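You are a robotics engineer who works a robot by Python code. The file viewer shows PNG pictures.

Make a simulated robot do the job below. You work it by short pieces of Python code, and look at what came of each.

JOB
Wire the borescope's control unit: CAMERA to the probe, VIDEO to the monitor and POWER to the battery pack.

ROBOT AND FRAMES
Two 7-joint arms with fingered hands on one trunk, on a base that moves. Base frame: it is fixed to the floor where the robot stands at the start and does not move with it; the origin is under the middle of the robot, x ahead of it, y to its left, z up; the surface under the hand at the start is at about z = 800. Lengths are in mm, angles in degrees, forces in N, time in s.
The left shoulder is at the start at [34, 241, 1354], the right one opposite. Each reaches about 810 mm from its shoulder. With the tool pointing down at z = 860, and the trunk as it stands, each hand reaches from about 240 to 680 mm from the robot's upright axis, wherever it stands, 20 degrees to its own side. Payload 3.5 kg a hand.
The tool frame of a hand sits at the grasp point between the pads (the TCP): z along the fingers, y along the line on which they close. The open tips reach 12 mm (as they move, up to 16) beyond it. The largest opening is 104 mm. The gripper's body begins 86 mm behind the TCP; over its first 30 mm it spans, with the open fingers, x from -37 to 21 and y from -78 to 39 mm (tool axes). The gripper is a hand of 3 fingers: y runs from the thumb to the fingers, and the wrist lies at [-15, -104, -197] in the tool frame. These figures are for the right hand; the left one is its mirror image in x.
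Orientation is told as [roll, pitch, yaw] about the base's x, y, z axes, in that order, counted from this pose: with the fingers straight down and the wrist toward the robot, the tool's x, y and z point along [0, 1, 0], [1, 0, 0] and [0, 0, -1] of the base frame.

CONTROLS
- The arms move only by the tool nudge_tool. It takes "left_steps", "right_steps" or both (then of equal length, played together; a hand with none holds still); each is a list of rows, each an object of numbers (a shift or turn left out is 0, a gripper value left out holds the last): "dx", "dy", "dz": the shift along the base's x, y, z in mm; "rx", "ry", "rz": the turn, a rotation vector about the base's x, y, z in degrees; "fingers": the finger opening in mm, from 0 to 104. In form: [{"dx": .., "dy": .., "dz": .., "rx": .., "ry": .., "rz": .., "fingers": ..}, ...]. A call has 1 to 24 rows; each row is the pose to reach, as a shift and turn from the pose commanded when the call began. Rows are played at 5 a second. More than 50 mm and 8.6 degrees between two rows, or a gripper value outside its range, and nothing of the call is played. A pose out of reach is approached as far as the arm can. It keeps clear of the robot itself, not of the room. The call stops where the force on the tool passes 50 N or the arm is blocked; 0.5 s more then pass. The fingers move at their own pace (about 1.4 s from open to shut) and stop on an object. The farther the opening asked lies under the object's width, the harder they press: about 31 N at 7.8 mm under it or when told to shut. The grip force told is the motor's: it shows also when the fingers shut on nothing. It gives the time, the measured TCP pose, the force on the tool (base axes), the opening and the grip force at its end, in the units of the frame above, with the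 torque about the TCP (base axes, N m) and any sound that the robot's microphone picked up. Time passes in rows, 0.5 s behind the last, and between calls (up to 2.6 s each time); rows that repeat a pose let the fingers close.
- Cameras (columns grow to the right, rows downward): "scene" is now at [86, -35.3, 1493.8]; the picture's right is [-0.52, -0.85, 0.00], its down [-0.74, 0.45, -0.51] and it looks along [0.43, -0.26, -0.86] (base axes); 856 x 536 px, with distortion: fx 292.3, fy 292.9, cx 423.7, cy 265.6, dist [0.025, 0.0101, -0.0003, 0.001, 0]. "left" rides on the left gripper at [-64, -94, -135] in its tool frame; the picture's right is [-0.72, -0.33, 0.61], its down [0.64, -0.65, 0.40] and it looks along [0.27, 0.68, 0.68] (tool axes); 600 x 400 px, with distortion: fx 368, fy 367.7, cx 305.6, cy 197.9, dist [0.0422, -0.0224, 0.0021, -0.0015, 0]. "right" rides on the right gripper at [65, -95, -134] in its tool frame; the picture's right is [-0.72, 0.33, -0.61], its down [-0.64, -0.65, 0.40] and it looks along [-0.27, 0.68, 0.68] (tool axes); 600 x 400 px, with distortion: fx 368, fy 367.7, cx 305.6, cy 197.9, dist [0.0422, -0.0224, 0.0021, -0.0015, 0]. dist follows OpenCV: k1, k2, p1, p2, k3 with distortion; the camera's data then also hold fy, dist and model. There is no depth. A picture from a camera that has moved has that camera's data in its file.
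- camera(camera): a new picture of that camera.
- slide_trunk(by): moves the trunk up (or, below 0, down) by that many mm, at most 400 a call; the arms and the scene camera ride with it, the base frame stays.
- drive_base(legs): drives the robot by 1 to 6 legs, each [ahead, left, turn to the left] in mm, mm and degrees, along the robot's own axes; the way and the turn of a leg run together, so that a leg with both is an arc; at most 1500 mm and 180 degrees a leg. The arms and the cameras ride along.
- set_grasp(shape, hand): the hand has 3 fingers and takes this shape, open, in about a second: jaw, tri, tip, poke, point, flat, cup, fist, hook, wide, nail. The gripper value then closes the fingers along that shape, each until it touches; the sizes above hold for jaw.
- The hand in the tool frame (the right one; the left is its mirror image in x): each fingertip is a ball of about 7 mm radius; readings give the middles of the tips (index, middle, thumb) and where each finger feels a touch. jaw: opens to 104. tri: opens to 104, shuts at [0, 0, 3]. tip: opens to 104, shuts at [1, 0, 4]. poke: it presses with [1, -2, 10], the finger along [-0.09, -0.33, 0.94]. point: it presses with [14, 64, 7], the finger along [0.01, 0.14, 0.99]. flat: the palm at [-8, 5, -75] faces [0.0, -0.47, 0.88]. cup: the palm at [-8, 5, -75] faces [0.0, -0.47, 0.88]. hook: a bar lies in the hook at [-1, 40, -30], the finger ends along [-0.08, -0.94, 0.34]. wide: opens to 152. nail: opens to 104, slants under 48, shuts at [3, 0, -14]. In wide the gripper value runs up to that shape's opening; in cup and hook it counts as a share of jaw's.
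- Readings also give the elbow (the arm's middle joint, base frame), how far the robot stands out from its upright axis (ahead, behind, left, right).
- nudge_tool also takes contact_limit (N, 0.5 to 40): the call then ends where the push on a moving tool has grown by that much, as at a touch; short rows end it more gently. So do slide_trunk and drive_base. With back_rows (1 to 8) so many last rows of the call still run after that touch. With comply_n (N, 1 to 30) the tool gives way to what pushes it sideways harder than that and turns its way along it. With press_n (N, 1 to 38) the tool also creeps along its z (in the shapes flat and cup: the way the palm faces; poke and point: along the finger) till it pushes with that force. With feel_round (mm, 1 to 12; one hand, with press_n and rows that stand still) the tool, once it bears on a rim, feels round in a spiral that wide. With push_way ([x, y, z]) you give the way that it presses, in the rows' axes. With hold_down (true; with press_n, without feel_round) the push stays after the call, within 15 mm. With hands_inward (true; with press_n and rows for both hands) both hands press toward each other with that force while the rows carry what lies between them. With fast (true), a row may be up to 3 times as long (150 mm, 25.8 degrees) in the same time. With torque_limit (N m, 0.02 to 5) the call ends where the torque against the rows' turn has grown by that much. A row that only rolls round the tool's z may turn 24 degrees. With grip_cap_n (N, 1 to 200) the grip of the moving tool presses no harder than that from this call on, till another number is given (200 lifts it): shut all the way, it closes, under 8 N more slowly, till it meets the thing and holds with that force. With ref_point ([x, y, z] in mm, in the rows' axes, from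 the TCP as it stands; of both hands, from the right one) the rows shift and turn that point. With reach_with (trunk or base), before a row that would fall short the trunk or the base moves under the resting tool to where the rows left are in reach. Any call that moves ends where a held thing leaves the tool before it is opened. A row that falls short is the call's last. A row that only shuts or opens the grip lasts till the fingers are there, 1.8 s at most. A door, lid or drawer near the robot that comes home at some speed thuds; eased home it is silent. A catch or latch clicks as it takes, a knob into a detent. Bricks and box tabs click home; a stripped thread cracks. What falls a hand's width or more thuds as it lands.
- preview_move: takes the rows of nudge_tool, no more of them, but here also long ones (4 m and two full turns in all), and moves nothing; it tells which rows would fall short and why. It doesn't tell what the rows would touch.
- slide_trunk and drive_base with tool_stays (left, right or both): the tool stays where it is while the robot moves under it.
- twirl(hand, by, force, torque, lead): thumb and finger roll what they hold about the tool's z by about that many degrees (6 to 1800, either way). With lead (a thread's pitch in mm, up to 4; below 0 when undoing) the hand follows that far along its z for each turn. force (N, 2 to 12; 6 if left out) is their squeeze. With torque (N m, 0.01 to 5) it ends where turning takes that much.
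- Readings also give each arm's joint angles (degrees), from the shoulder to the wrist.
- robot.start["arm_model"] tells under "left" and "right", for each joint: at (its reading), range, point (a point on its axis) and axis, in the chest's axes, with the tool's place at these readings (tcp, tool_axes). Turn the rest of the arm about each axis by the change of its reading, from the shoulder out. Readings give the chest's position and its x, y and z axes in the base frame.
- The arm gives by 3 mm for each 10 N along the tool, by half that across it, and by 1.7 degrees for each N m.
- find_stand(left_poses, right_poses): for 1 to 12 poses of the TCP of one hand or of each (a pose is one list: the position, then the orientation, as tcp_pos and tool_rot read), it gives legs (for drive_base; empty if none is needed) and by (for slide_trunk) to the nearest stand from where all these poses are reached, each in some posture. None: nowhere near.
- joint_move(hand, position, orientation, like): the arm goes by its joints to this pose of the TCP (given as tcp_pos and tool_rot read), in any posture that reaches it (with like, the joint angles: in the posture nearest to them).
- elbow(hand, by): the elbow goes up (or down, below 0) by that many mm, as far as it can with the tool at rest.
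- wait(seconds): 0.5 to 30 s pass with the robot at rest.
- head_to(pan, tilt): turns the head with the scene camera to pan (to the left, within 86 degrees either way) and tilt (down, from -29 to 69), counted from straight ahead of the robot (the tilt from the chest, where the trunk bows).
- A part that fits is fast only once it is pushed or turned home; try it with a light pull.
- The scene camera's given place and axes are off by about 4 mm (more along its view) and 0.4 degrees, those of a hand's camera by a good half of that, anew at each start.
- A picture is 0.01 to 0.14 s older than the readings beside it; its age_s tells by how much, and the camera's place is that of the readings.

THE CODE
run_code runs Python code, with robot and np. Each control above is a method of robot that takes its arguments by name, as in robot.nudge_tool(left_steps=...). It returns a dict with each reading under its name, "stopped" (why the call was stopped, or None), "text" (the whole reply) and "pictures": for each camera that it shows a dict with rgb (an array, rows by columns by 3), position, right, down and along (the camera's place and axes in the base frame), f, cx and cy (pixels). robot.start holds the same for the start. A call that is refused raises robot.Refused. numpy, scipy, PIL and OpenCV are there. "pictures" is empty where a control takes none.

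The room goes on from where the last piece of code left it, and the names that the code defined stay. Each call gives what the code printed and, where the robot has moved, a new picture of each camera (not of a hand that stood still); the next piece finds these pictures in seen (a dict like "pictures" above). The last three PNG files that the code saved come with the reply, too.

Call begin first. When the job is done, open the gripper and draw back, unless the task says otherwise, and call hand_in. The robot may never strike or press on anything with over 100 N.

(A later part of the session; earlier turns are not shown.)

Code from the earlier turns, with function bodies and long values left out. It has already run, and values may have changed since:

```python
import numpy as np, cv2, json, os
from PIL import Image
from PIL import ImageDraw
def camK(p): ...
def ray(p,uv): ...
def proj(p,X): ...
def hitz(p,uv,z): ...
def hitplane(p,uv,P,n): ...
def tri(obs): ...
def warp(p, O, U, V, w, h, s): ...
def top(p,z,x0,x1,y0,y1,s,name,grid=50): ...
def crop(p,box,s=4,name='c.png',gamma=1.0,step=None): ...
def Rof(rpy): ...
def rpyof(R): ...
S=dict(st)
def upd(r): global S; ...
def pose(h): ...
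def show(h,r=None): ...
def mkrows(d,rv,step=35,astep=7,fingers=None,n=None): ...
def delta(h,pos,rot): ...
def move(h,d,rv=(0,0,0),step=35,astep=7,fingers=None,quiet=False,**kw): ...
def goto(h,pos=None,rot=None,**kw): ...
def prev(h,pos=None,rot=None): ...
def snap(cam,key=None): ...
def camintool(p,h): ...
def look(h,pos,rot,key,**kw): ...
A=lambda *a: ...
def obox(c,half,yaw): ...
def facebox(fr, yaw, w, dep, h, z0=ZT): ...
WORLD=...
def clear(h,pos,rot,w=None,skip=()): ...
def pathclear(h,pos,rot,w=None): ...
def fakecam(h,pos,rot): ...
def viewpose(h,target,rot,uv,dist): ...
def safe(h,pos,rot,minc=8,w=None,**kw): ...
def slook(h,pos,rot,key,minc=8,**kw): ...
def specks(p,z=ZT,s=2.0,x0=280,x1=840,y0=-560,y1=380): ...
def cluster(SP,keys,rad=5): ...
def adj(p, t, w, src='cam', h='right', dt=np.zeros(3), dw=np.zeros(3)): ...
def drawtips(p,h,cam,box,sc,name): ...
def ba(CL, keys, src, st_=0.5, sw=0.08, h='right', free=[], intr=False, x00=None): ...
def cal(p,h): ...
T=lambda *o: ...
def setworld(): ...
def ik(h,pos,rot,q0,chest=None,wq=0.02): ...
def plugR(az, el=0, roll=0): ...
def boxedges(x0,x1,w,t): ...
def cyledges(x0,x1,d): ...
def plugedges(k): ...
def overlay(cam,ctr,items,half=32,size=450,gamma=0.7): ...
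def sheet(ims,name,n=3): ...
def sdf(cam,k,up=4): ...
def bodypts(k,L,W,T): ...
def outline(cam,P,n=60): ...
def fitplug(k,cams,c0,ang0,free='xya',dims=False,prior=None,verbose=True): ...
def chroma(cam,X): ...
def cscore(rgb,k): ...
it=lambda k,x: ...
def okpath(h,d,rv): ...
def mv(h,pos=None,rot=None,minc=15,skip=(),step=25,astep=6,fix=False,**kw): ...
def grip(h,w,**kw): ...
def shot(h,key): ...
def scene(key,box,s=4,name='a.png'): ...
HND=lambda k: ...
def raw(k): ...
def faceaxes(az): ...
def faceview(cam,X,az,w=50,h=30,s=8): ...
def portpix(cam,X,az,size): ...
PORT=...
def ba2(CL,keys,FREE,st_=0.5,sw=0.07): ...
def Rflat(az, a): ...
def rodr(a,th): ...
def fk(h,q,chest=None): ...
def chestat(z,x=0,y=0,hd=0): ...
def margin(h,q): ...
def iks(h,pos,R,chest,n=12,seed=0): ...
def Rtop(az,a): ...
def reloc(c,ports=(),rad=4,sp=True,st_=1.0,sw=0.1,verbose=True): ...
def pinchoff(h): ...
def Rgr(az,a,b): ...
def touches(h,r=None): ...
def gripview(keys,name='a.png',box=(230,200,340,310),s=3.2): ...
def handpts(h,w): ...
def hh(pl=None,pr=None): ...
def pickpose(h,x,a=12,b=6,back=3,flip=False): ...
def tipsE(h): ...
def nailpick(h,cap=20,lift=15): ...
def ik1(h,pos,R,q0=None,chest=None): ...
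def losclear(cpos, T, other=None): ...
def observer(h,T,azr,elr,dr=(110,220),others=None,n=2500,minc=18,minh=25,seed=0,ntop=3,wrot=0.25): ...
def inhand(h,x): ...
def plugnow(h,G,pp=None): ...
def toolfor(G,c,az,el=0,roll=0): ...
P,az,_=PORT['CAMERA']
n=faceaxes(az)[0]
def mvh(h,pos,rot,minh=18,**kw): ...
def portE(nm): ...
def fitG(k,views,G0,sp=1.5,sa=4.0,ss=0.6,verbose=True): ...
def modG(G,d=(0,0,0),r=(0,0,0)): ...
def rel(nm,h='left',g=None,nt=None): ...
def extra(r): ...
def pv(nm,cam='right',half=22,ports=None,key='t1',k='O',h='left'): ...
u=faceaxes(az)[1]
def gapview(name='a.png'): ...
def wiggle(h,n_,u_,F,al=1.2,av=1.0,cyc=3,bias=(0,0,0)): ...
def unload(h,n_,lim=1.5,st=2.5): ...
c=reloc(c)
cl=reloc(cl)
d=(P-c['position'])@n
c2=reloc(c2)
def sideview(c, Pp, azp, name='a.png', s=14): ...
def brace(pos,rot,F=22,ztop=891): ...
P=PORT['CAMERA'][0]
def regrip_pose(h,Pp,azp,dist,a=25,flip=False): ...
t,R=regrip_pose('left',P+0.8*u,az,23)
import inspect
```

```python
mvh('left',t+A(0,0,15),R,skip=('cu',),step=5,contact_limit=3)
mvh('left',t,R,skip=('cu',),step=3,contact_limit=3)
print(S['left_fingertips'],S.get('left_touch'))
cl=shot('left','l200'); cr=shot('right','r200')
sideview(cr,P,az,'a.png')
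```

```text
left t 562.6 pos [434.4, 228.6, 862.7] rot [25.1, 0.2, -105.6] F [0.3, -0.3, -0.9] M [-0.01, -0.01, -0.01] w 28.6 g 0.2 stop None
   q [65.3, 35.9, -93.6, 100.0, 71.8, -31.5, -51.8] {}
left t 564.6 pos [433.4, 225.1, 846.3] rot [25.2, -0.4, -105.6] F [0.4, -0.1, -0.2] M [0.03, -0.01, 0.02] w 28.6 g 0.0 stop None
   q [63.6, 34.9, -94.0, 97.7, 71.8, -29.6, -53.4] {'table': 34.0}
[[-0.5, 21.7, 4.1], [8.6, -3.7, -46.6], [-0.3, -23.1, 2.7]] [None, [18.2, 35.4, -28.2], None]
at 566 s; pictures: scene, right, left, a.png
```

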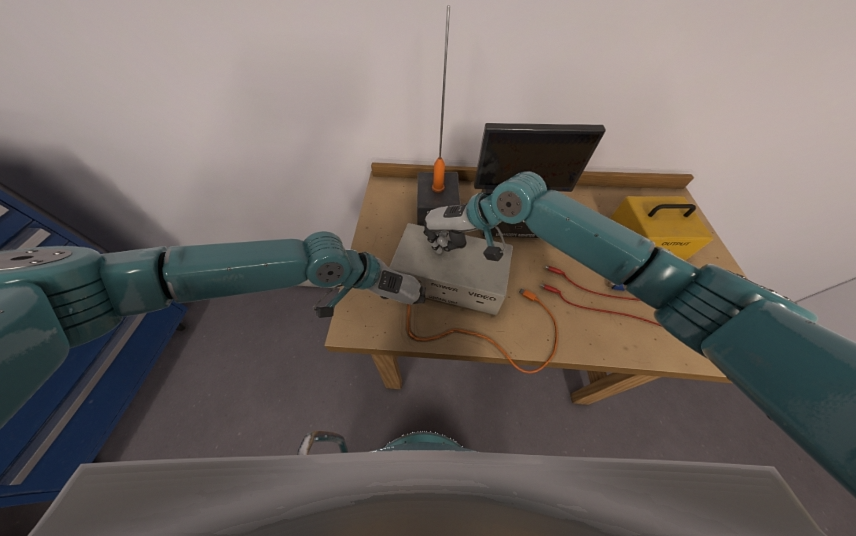

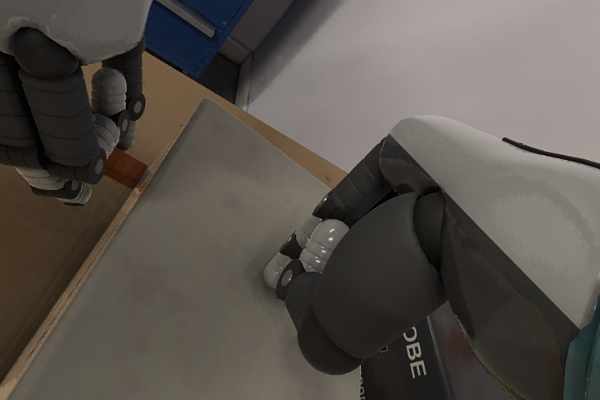

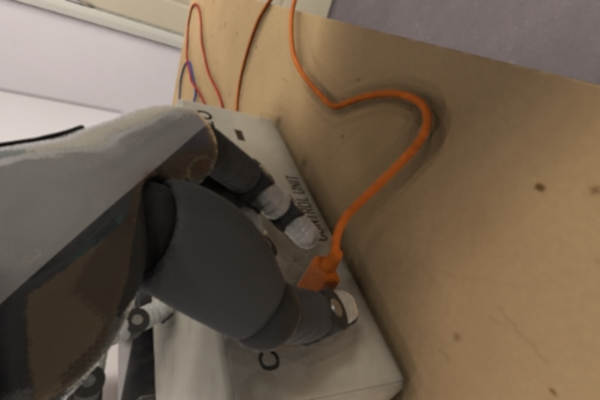

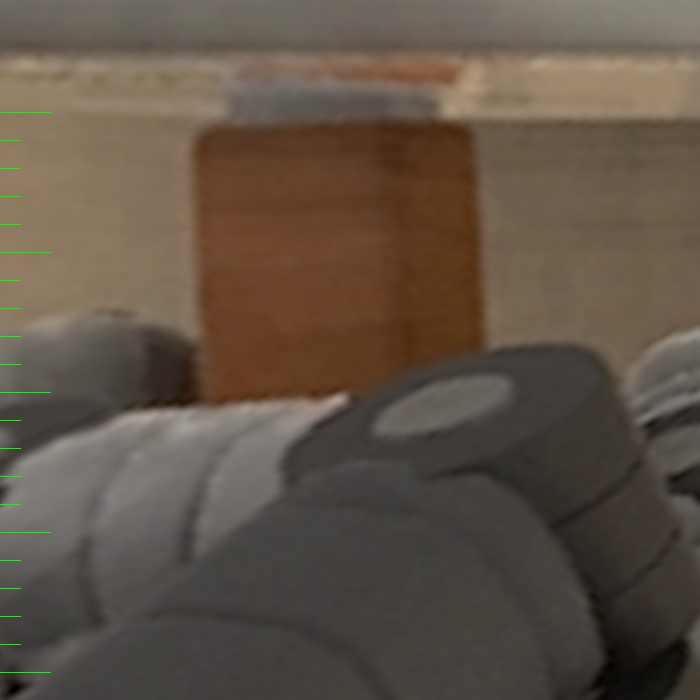

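```python
p0,_=pose('left'); print((p0-P)@n,(p0-P)@u,p0[2])
move('left',[0,0,1.5],step=2,quiet=True)
grip('left',0,grip_cap_n=8); print(touches('left'))
grip('left',0,grip_cap_n=28); print(touches('left'))
cr=shot('right','r201'); a1=sideview(cr,P,az,None); show('left')
Image.fromarray(a1).save('a.png')
```

```text
-24.931894588937297 3.662343341712384 846.3
left t 568.3 pos [433.3, 224.4, 848.9] rot [25.2, -0.3, -105.6] F [0.2, 0.2, 0.0] M [-0.01, 0.04, 0.02] w 12.8 g 7.5 stop None
   tips [[-0.9, 7.3, 3.4], [9.2, -3.3, -52.7], [-0.1, -18.8, 3.1]] [[-1.5, 4.1, 3.7], None, [-0.6, -11.8, 3.2]]
[array([432.4, 220.4, 844.9]), None, array([437.3, 235.5, 845.7])]
left t 569.3 pos [433.3, 224.5, 849.0] rot [25.3, -0.3, -105.5] F [2.4, 1.4, -0.6] M [-0.01, 0.0, 0.03] w 8.9 g 27.9 stop None
   tips [[-1.1, 6.5, 2.8], [7.6, -1.9, -57.6], [0.3, -17.3, 2.7]] [[-1.7, 3.8, 3.0], None, [0.5, -12.1, 2.5]]
[array([432. , 220.9, 845.6]), None, array([438. , 235.7, 846.9])]
left t 569.8 pos [433.3, 224.5, 849.0] rot [25.2, -0.3, -105.5] F [0.9, 1.1, 0.5] M [-0.01, -0.02, 0.02] w 8.9 g 27.6 stop None
at 570 s; pictures: scene, left, a.png
```

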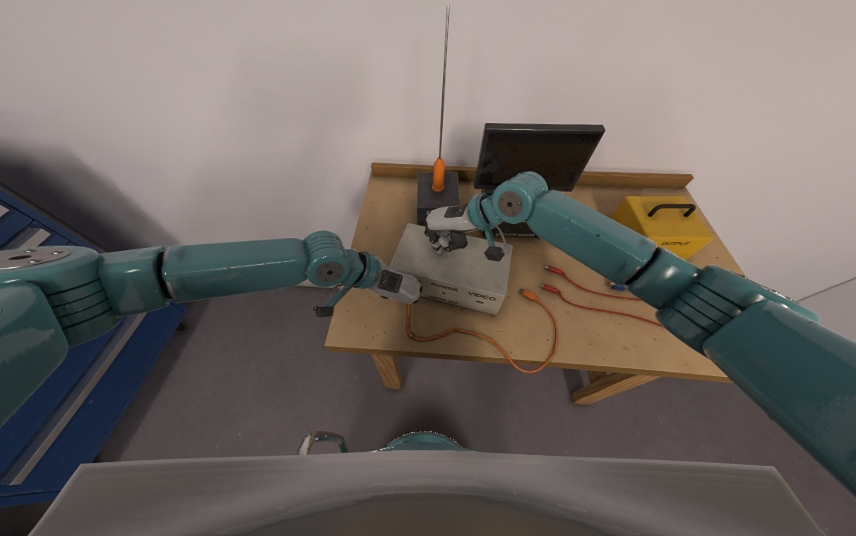

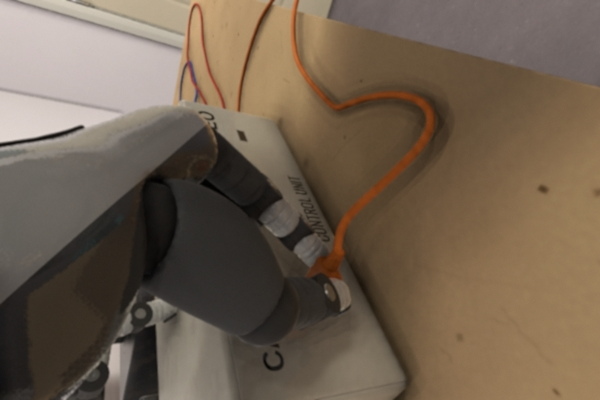

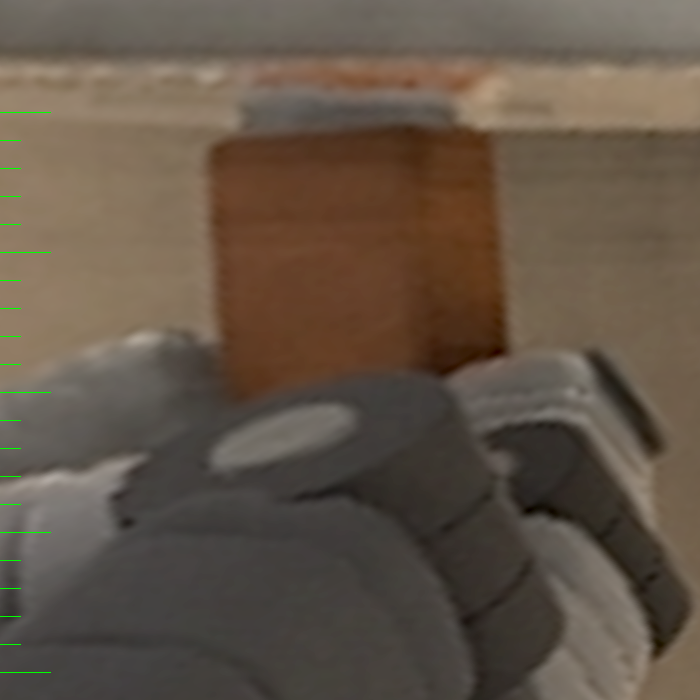

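```python
move('left',-1.5*u,[0,0,-2],step=1,quiet=True); upd(robot.wait(seconds=0.5)); show('left')
cr=shot('right','r202'); a1=sideview(cr,P,az,None)
r=wiggle('left',n,u,14,al=1.0,av=0.8,cyc=3); print(r['text'][-600:])
cr=shot('right','r203'); a2=sideview(cr,P,az,None); print(touches('left'))
sheet([a1,a2],'a.png',2)
```

```text
left t 571.2 pos [433.4, 225.3, 849.4] rot [25.3, -0.3, -107.9] F [1.3, 1.4, -0.6] M [0.0, 0.02, 0.05] w 8.9 g 28.1 stop None
left t 576.5 pos [436.7, 224.4, 847.9] rot [24.5, -0.1, -107.9] F [-13.4, 6.7, 1.9] M [0.02, 0.03, 0.04] w 8.6 g 28.0 stop None
   | stops so far: 1
right_shape: poke
right_fingertips: [[3.6, -4.0, 1.6], [-9.5, -3.8, -46.5], [5.4, -3.6, -41.4]]
right_touch: [[6.3, -1.8, 9.2], -, -]
right_joint angles: [53.8, 24.3, -61.5, 82.6, 67.0, -51.4, -22.2]
right_elbow: [275.2, -151.8, 1087.3]
left joints allow a turn about the tool's z of: [210.0, -100.0]
trunk travel left (down, up): [-361.0, 393.0]
robot x, y, heading: [-0.9, 188.9, 0.1]
stands out: [552.0, 240.0, 451.0, 417.0]
chest position: [26.1, 189.8, 1267.5]
chest axes: [[0.9967, 0.0007, -0.0817], [-0.0008, 1.0, -0.0009], [0.0817, 0.0009, 0.9967]]
head pan, tilt: [0.0, 55.1]
stops so far: 1
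[array([435.5, 221. , 844.5]), None, array([440.1, 236. , 845.2])]
at 577 s; pictures: scene, left, a.png
```

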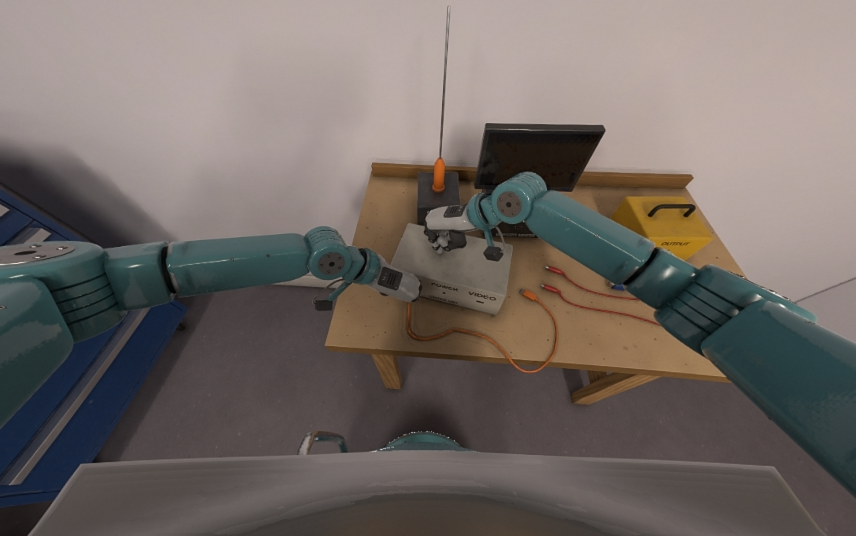

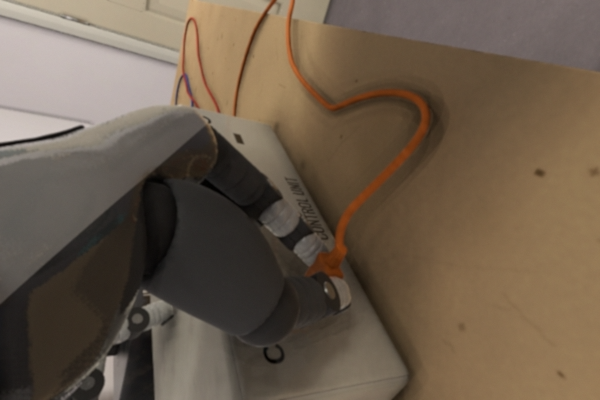

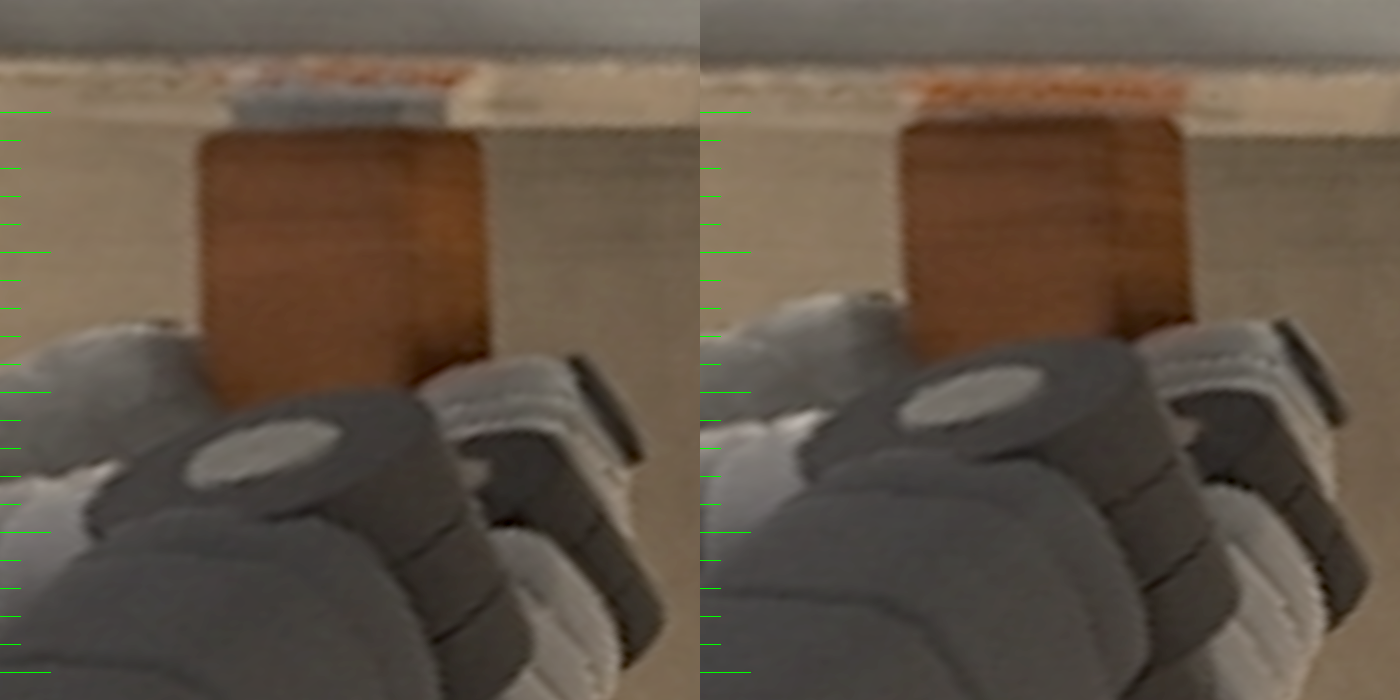

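```python
r=wiggle('left',n,u,19,al=0.9,av=0.9,cyc=3,bias=-0.5*u); print([l for l in r['text'].split('\n') if 'sound' in l or 'click' in l or 'heard' in l])
cr=shot('right','r204'); a1=sideview(cr,P,az,None); print(touches('left'))
unload('left',n)
cr=shot('right','r205'); a2=sideview(cr,P,az,None); print(touches('left'))
sheet([a1,a2],'a.png',2)
```

```text
left t 581.8 pos [439.3, 223.4, 849.7] rot [24.4, -0.1, -108.1] F [-17.8, 5.9, 3.4] M [0.09, 0.08, -0.01] w 8.7 g 27.5 stop None
   | stops so far: 1
[]
[array([438.8, 218.6, 845.6]), None, array([440.3, 235.9, 844.2])]
left t 587.8 pos [439.6, 224.6, 849.4] rot [25.3, -0.1, -107.9] F [-1.5, -0.5, 1.8] M [0.02, 0.0, -0.07] w 8.6 g 28.3 stop None
[array([438.7, 220.7, 845.1]), None, array([440.6, 236.7, 845.6])]
at 588 s; pictures: scene, a.png
```

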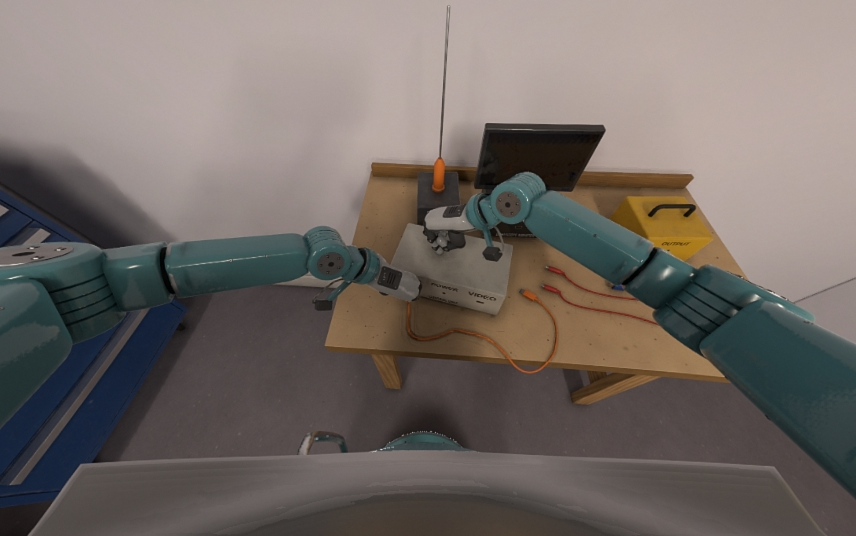

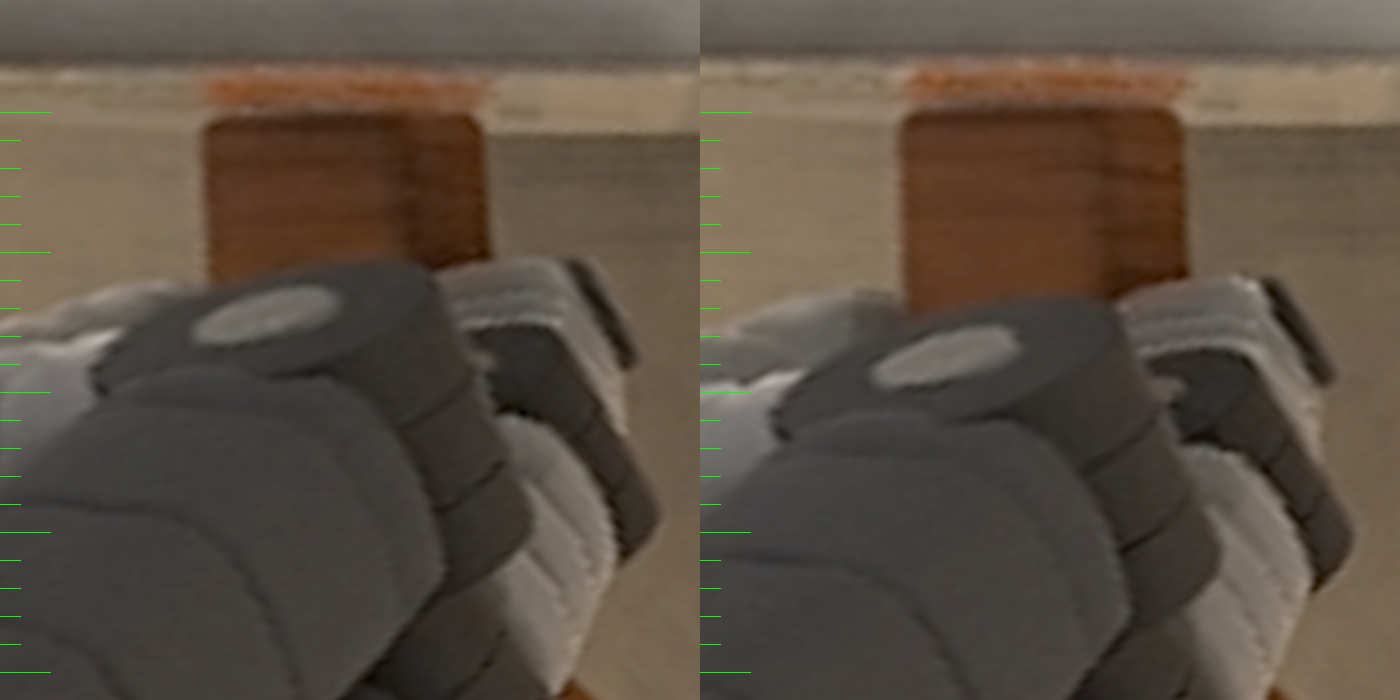

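```python
for i in range(4):
    move('left',-0.7*n,step=1,quiet=True); r=upd(robot.wait(seconds=0.6)); F=np.array(r['left_wrist_force']); print(F@n, (pose('left')[0]-P)@n)
    if F@n>3: break
cr=shot('right','r206'); a1=sideview(cr,P,az,None)
r=upd(robot.nudge_tool(left_steps=[dict(dz=0)]*8,press_n=12,push_way=[float(v) for v in n])); show('left',r)
unload('left',n)
cr=shot('right','r207'); a2=sideview(cr,P,az,None); print(touches('left'))
sheet([a1,a2],'a.png',2)
```

```text
1.4981072053651365 -19.123388032077735
3.8909918058893087 -18.9201296363256
left t 592.4 pos [440.9, 223.8, 848.5] rot [24.8, -0.1, -108.2] F [-10.8, 3.0, 2.5] M [0.04, 0.01, -0.11] w 8.7 g 28.0 stop None
left t 596.0 pos [439.3, 223.9, 848.5] rot [25.2, -0.2, -108.1] F [-1.2, -1.1, 0.6] M [0.0, 0.0, -0.11] w 8.7 g 27.8 stop None
[array([438.6, 220. , 845. ]), None, array([439.8, 235.1, 845.1])]
at 597 s; pictures: scene, a.png
```

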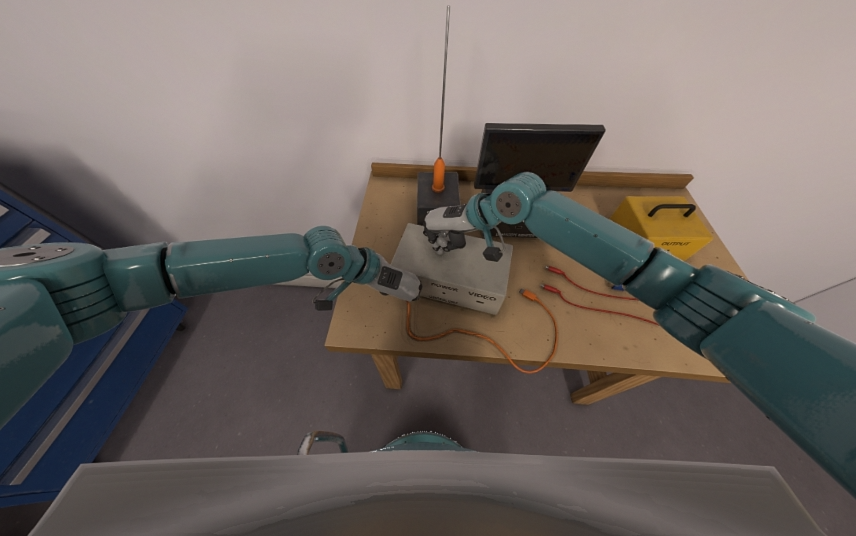

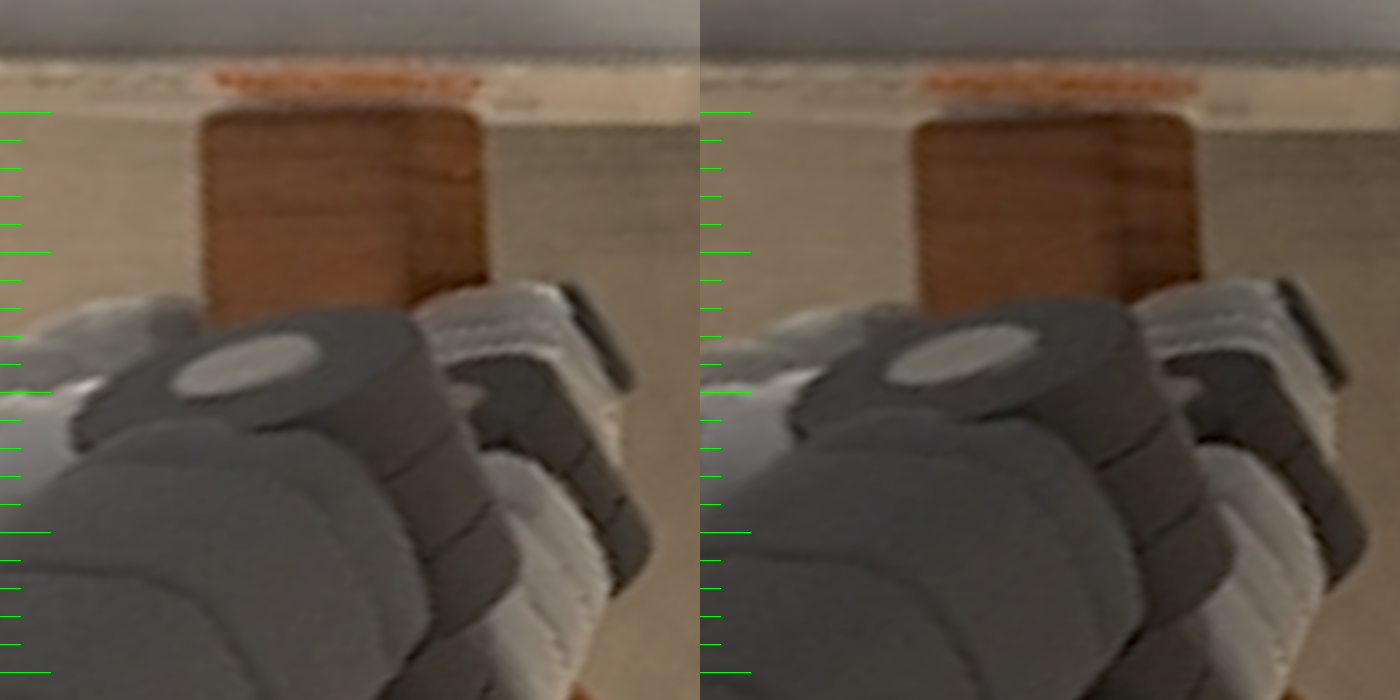

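```python
grip('left',30)
move('left',A(0,0,45)-12*n,step=6,contact_limit=4)
cr=shot('right','r208'); a1=sideview(cr,P,az,'a.png')
cl=shot('left','l208')
```

```text
left t 598.3 pos [439.2, 224.1, 849.3] rot [25.4, -0.2, -107.7] F [-0.2, -0.8, 0.4] M [-0.02, -0.01, 0.02] w 31.3 g 0.0 stop None
   tips [[0.0, 23.5, 4.3], [8.7, -4.6, -47.3], [0.2, -23.5, 3.1]] None
left t 600.6 pos [428.8, 228.5, 895.7] rot [25.4, -0.2, -107.7] F [-0.7, 0.4, -0.2] M [-0.04, 0.01, 0.0] w 30.8 g 0.0 stop None
at 602 s; pictures: scene, left, a.png
```

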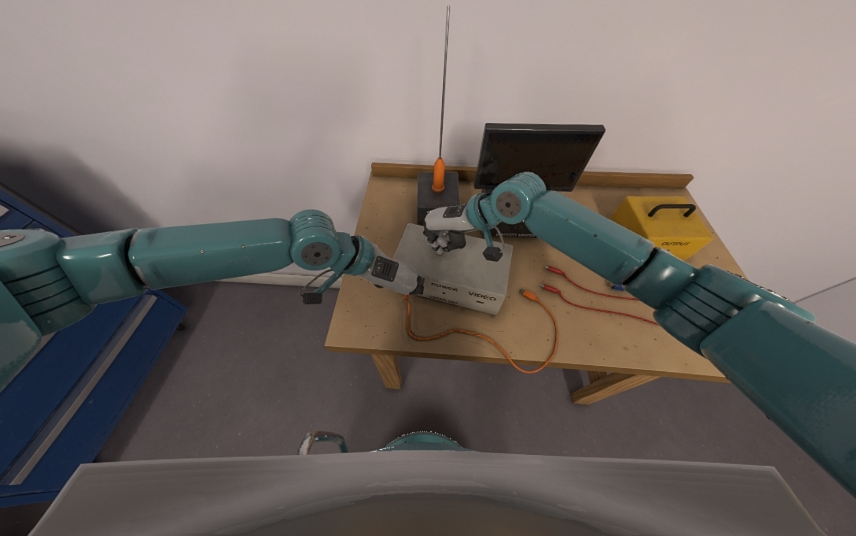

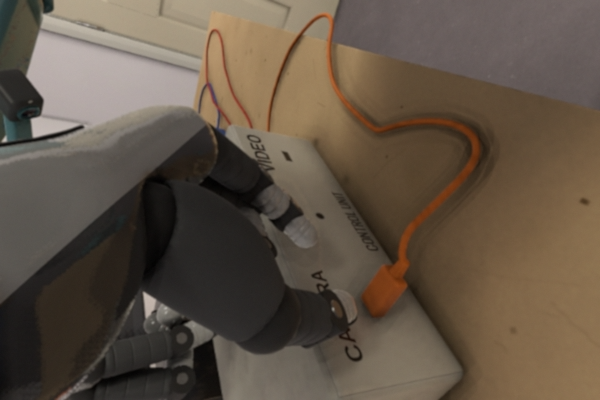

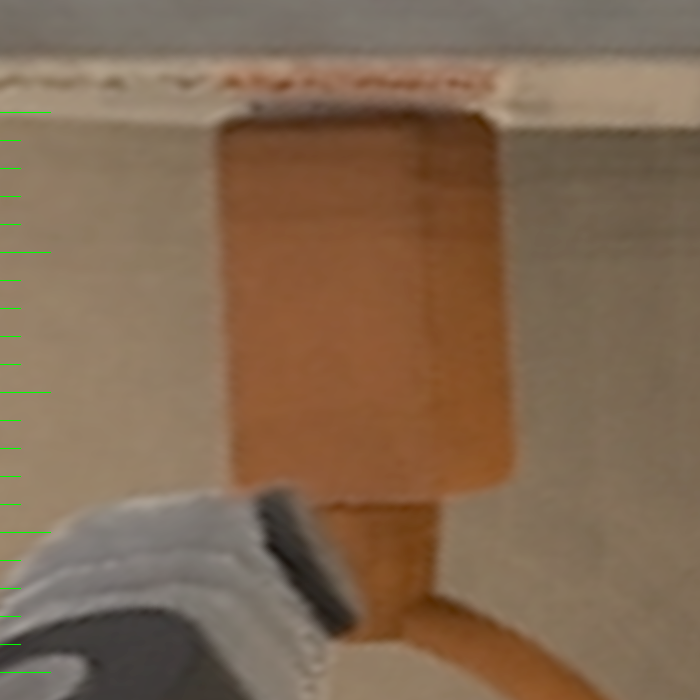

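```python
move('right',[0,0,50],step=8)
mv('left',A(400,260,985),Rof([10,0,-90]),step=25)
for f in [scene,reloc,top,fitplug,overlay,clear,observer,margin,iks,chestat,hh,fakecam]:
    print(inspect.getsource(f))
print(WORLD)
```

```text
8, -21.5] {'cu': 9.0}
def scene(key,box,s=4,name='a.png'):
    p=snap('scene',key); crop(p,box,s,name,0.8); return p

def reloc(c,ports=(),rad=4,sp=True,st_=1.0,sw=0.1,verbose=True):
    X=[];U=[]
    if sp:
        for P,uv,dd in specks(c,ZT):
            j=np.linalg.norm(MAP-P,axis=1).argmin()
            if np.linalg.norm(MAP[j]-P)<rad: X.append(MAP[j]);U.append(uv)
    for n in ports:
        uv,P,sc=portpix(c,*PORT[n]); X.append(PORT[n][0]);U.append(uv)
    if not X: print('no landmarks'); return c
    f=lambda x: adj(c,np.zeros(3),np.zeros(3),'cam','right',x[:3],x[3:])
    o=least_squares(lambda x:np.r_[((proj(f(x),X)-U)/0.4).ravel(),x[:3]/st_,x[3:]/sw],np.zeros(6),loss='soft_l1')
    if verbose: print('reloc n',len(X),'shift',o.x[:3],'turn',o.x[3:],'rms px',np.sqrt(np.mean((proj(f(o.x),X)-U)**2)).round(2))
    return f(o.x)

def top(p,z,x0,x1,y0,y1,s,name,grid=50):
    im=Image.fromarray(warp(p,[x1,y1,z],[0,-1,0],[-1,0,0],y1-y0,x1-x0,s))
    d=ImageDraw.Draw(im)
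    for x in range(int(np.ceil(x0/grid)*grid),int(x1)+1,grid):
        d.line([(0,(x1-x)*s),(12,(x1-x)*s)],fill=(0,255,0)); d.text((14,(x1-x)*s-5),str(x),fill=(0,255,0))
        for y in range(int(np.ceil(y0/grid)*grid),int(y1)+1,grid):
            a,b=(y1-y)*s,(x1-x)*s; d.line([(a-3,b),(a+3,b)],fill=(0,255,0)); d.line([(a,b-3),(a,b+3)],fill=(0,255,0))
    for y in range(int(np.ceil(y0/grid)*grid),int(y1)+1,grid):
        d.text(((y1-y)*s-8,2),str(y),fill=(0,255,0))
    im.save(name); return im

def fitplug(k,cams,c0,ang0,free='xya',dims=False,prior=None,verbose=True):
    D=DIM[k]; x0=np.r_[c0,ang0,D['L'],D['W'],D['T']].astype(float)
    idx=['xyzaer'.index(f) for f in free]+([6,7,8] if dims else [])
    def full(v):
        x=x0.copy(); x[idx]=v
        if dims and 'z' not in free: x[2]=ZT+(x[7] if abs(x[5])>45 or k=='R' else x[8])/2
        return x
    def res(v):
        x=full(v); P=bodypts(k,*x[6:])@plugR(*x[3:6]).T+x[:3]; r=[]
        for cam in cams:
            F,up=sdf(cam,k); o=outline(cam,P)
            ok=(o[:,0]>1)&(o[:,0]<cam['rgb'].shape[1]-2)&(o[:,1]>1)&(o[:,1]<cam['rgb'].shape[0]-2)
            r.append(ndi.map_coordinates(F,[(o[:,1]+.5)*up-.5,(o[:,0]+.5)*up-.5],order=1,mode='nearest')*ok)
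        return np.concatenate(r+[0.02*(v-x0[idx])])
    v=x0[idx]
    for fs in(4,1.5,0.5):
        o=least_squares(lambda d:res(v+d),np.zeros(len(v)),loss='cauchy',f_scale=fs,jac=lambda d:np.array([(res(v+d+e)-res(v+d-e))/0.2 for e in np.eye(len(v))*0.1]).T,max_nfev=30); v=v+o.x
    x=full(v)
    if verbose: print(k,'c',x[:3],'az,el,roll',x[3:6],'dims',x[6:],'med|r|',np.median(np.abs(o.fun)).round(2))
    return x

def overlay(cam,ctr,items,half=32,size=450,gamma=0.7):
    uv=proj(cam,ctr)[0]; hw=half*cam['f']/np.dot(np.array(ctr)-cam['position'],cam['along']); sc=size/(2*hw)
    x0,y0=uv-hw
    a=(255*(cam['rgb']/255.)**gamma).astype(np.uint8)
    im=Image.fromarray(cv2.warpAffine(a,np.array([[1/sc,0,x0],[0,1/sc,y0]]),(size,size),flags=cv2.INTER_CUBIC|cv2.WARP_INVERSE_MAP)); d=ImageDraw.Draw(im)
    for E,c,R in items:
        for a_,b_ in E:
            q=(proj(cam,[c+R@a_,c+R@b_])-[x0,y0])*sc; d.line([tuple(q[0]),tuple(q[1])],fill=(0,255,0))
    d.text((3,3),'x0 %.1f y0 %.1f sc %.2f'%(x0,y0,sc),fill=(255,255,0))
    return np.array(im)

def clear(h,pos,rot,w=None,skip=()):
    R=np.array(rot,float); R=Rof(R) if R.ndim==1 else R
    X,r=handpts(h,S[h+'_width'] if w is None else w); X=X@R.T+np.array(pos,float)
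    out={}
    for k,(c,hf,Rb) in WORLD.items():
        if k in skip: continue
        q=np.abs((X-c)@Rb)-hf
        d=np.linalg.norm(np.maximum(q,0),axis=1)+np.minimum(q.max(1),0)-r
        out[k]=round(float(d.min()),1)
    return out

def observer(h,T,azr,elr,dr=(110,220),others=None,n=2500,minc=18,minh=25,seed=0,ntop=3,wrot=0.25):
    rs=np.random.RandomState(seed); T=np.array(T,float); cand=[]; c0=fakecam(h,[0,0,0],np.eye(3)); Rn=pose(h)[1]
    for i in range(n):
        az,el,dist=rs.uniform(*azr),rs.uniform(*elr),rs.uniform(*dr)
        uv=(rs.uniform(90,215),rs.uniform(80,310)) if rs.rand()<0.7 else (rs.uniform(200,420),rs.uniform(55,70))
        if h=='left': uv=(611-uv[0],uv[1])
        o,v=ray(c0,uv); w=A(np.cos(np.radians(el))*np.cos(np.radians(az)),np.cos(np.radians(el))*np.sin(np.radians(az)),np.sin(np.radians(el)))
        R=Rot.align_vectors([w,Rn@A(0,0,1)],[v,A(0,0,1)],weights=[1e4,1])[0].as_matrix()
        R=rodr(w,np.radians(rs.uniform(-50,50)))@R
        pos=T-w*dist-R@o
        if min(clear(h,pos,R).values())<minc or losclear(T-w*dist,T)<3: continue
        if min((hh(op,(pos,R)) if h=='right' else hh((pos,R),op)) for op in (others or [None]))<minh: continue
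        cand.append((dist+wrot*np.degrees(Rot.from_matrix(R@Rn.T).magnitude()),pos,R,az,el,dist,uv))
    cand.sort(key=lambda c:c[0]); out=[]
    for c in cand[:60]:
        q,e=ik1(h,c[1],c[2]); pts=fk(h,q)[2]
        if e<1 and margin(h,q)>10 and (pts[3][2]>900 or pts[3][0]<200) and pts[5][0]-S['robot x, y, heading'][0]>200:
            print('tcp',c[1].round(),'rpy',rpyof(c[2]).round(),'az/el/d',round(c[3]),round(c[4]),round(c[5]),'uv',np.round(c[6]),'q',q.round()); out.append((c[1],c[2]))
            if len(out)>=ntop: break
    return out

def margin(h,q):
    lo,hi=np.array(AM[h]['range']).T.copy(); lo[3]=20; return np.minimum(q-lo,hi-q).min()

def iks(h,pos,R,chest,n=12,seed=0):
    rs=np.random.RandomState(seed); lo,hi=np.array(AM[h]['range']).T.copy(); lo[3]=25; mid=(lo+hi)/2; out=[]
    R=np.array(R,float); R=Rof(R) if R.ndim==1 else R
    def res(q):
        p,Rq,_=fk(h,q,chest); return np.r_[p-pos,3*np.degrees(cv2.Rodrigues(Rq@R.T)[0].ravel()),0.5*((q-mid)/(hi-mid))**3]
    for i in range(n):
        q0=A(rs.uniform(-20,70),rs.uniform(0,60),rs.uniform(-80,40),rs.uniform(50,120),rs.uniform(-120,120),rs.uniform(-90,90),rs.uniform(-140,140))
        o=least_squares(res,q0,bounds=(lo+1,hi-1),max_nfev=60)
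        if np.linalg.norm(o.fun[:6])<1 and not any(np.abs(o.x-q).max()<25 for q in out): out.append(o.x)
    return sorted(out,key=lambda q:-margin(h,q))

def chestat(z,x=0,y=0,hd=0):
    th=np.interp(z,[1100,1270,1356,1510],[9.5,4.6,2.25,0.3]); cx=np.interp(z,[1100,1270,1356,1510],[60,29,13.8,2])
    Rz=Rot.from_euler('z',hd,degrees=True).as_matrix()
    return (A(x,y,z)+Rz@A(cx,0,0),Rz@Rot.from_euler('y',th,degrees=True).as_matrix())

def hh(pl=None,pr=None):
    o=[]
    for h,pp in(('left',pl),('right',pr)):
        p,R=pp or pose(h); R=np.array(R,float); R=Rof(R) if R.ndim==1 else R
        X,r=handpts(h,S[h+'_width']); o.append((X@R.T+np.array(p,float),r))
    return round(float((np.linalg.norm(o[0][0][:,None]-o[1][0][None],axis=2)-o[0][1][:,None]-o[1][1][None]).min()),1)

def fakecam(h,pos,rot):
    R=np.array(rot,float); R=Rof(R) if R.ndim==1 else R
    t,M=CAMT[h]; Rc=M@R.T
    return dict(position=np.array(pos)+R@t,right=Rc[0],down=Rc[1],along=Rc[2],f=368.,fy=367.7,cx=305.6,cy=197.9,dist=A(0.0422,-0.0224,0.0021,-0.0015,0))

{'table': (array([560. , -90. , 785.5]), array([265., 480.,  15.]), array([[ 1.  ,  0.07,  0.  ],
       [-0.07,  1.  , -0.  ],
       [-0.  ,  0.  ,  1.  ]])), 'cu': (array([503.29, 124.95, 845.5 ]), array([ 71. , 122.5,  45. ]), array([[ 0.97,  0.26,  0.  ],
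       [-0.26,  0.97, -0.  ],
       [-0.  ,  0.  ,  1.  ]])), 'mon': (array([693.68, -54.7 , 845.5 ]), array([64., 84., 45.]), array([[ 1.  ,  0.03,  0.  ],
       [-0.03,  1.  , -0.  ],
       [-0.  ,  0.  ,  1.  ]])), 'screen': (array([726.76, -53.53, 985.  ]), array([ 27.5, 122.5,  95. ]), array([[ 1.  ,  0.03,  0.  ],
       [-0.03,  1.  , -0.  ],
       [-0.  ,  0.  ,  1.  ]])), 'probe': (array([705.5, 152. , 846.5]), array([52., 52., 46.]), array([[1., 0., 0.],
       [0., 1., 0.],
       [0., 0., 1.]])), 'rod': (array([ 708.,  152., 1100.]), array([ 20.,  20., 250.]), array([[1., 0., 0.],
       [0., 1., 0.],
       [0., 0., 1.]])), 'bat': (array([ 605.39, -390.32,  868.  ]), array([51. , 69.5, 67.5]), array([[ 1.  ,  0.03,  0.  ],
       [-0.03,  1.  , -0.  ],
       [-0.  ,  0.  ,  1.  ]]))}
at 605 s; pictures: scene, right, left
```

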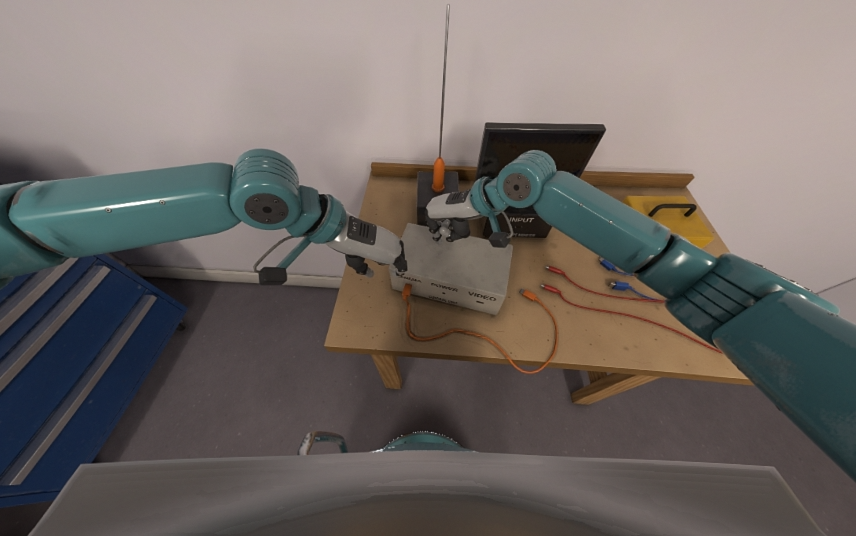

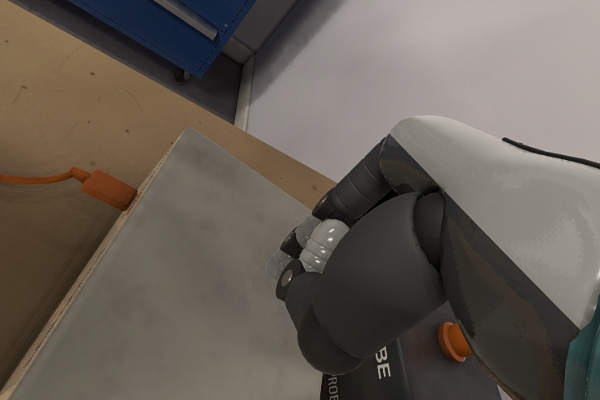

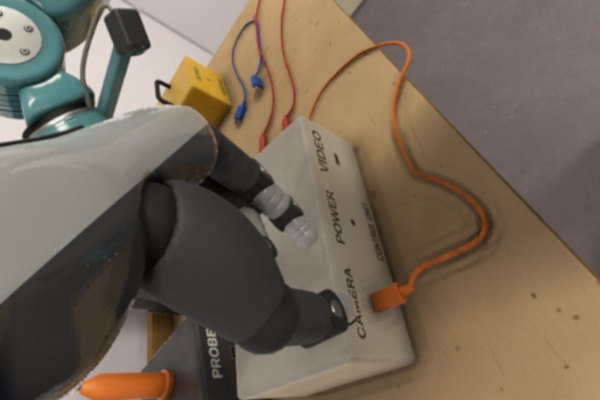

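```python
Pp=PORT['PROBE'][0]; print(PORT['PROBE'])
ob=observer('right',Pp,(10,70),(-60,-28),dr=(130,240),n=2500,ntop=5)
for by in (60,0,-50,-110):
  for cz in (1180,1240):
    ch=chestat(cz,0,by)
    o=[]
    for (p_,R_) in [(A(452,-58,817),Rgr(60,12,6)),(A(632,152,854),Rgr(0,10,6)),(A(632,152,930),Rgr(0,10,6))]:
        s=iks('left',p_,R_,ch,n=4); o.append(round(margin('left',s[0])) if s else None); 
        o.append(int(s[0][3]) if s else None)
    print(by,cz,o)
```

```text
(array([653.87, 152.5 , 845.5 ]), 0, (13, 5.5))
tcp [666.  95. 923.] rpy [-28. -29.  38.] az/el/d 14 -33 199 uv [ 94. 214.] q [ 48.  20. -59.  75. -11. -33.  37.]
tcp [640. 173. 927.] rpy [-39.  -5.  95.] az/el/d 33 -40 215 uv [138. 305.] q [ 63.  16. -66.  60.  83. -35. -82.]
tcp [654.  60. 906.] rpy [-31. -16.  45.] az/el/d 27 -31 219 uv [162. 116.] q [ 53.  25. -64.  76.  11. -36.  15.]
tcp [669.  88. 925.] rpy [-31. -16.  60.] az/el/d 34 -37 224 uv [140. 171.] q [ 57.  23. -62.  69.  42. -28. -21.]
tcp [646. 132. 941.] rpy [-30. -29.  59.] az/el/d 19 -33 225 uv [117. 298.] q [ 49.  23. -58.  78.  23. -19.  -1.]
60 1180 [20, 90, 18, 37, 28, 47]
60 1240 [20, 79, None, None, 11, 31]
0 1180 [32, 101, 17, 37, 27, 47]
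0 1240 [31, 91, None, None, 10, 30]
-50 1180 [34, 109, 12, 32, 24, 43]
-50 1240 [40, 99, None, None, None, None]
-110 1180 [27, 117, None, None, 14, 33]
-110 1240 [38, 106, None, None, None, None]
at 605 s; pictures: none, as the robot has not moved
```

```python
mvh('right',A(560,130,975),Rof([-15,-12,62]))
mvh('right',ob[3][0]+A(-15,0,15),ob[3][1])
c1=shot('right','r210')
mvh('right',ob[4][0]+A(0,0,22),ob[4][1])
c2=shot('right','r211')
for c in (c1,c2): print(portpix(c,*PORT['PROBE']))
Image.fromarray(np.vstack([(255*(c['rgb']/255.)**0.6).astype(np.uint8) for c in (c1,c2)])).resize((900,1200)).save('a.png')
```

```text
right t 605.9 pos [561.7, 131.2, 975.9] rot [-14.7, -12.4, 61.8] F [0.5, 0.9, 1.8] M [0.04, 0.02, 0.0] w 0.0 g 0.0 stop None
   q [56.1, 30.3, -58.0, 95.1, 52.2, -50.1, -11.7] {'cu': 31.2}
right t 607.4 pos [652.4, 86.5, 940.3] rot [-30.8, -15.3, 59.6] F [1.0, -0.6, 0.4] M [-0.01, 0.0, 0.0] w 0.0 g 0.1 stop None
   q [54.1, 25.6, -57.8, 77.4, 37.5, -33.2, -17.6] {'screen': 32.6, 'probe': 35.6, 'rod': 37.7}
right t 608.9 pos [644.9, 133.1, 963.8] rot [-30.1, -29.4, 58.8] F [-1.1, 0.2, 0.2] M [-0.02, -0.01, -0.07] w 0.0 g 0.0 stop None
   q [46.6, 21.8, -50.5, 81.0, 28.2, -24.4, -10.9] {'screen': 32.9, 'probe': 35.6, 'rod': 21.7}
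(array([134.97, 186.39]), array([653.87, 152.  , 845.88]), 38.03700256347656)
(array([ 73.75, 311.64]), array([653.87, 153.37, 844.75]), 30.499696731567383)
at 609 s; pictures: scene, right, a.png
```

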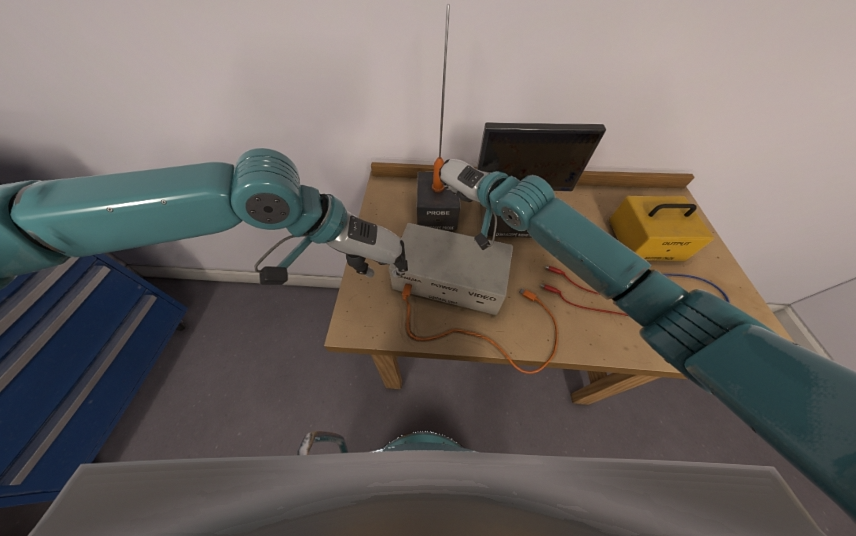

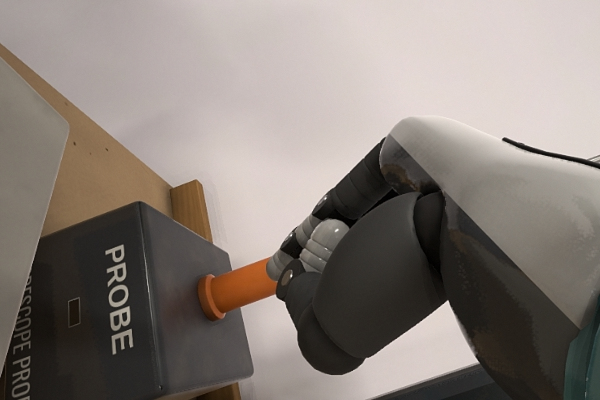

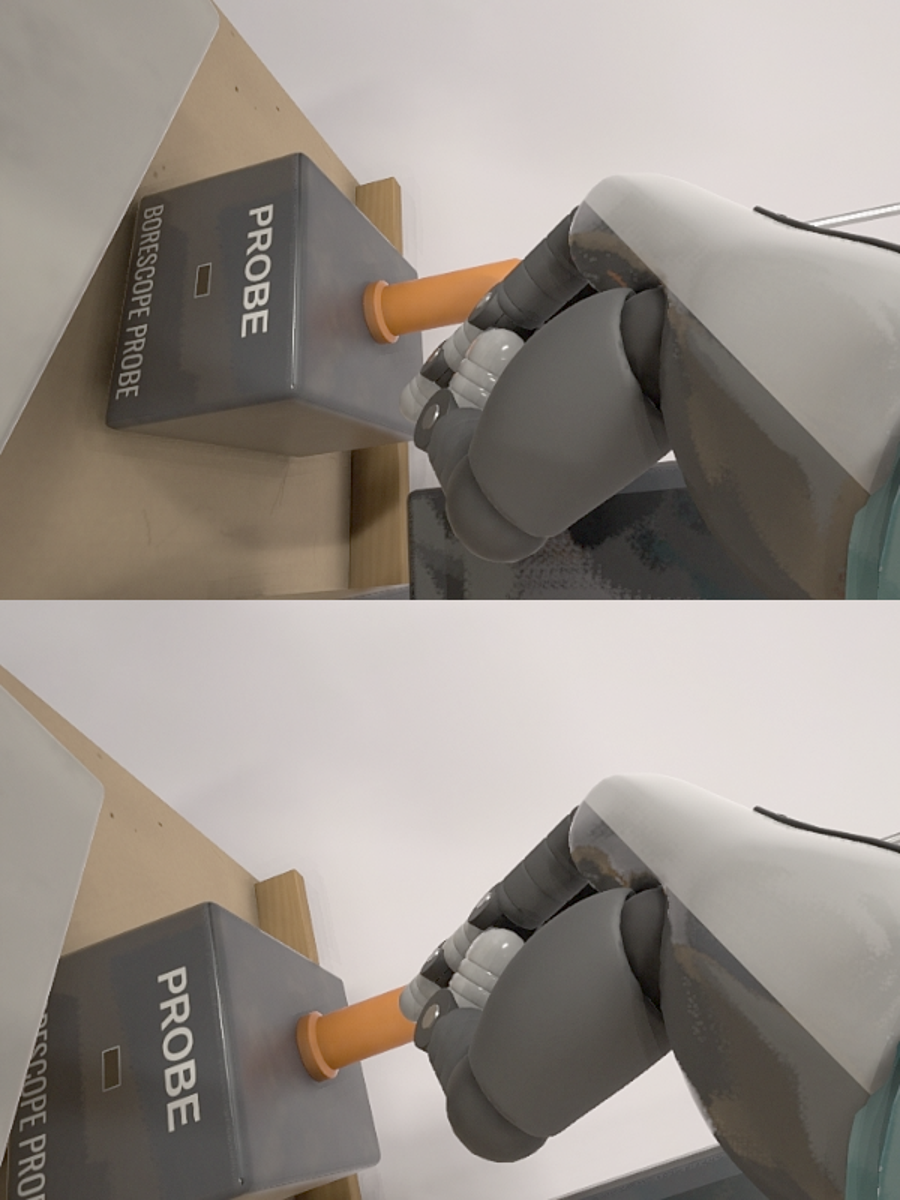

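```python
def gam(im,g=0.6): return (255*(np.array(im)/255.)**g).astype(np.uint8)
a=[gam(top(c,891,560,740,90,260,4,'b.png',grid=20)) for c in (c1,c2)]
Image.fromarray(np.hstack(a)).save('a.png')
b=[gam(faceview(c,Pp,0,120,110,6)) for c in (c1,c2)]
Image.fromarray(np.hstack(b)).save('b.png')
for c in (c1,c2):
    o,v=ray(c,portpix(c,*PORT['PROBE'])[0]); print(o,v,o+v*(845.5-o[2])/v[2])
```

```text
[ 483.49   49.68 1000.2 ] [ 0.68  0.41 -0.61] [654.29 152.24 845.5 ]
[470.11  87.17 994.35] [ 0.75  0.27 -0.61] [652.95 153.04 845.5 ]
at 609 s; pictures: a.png, b.png
```

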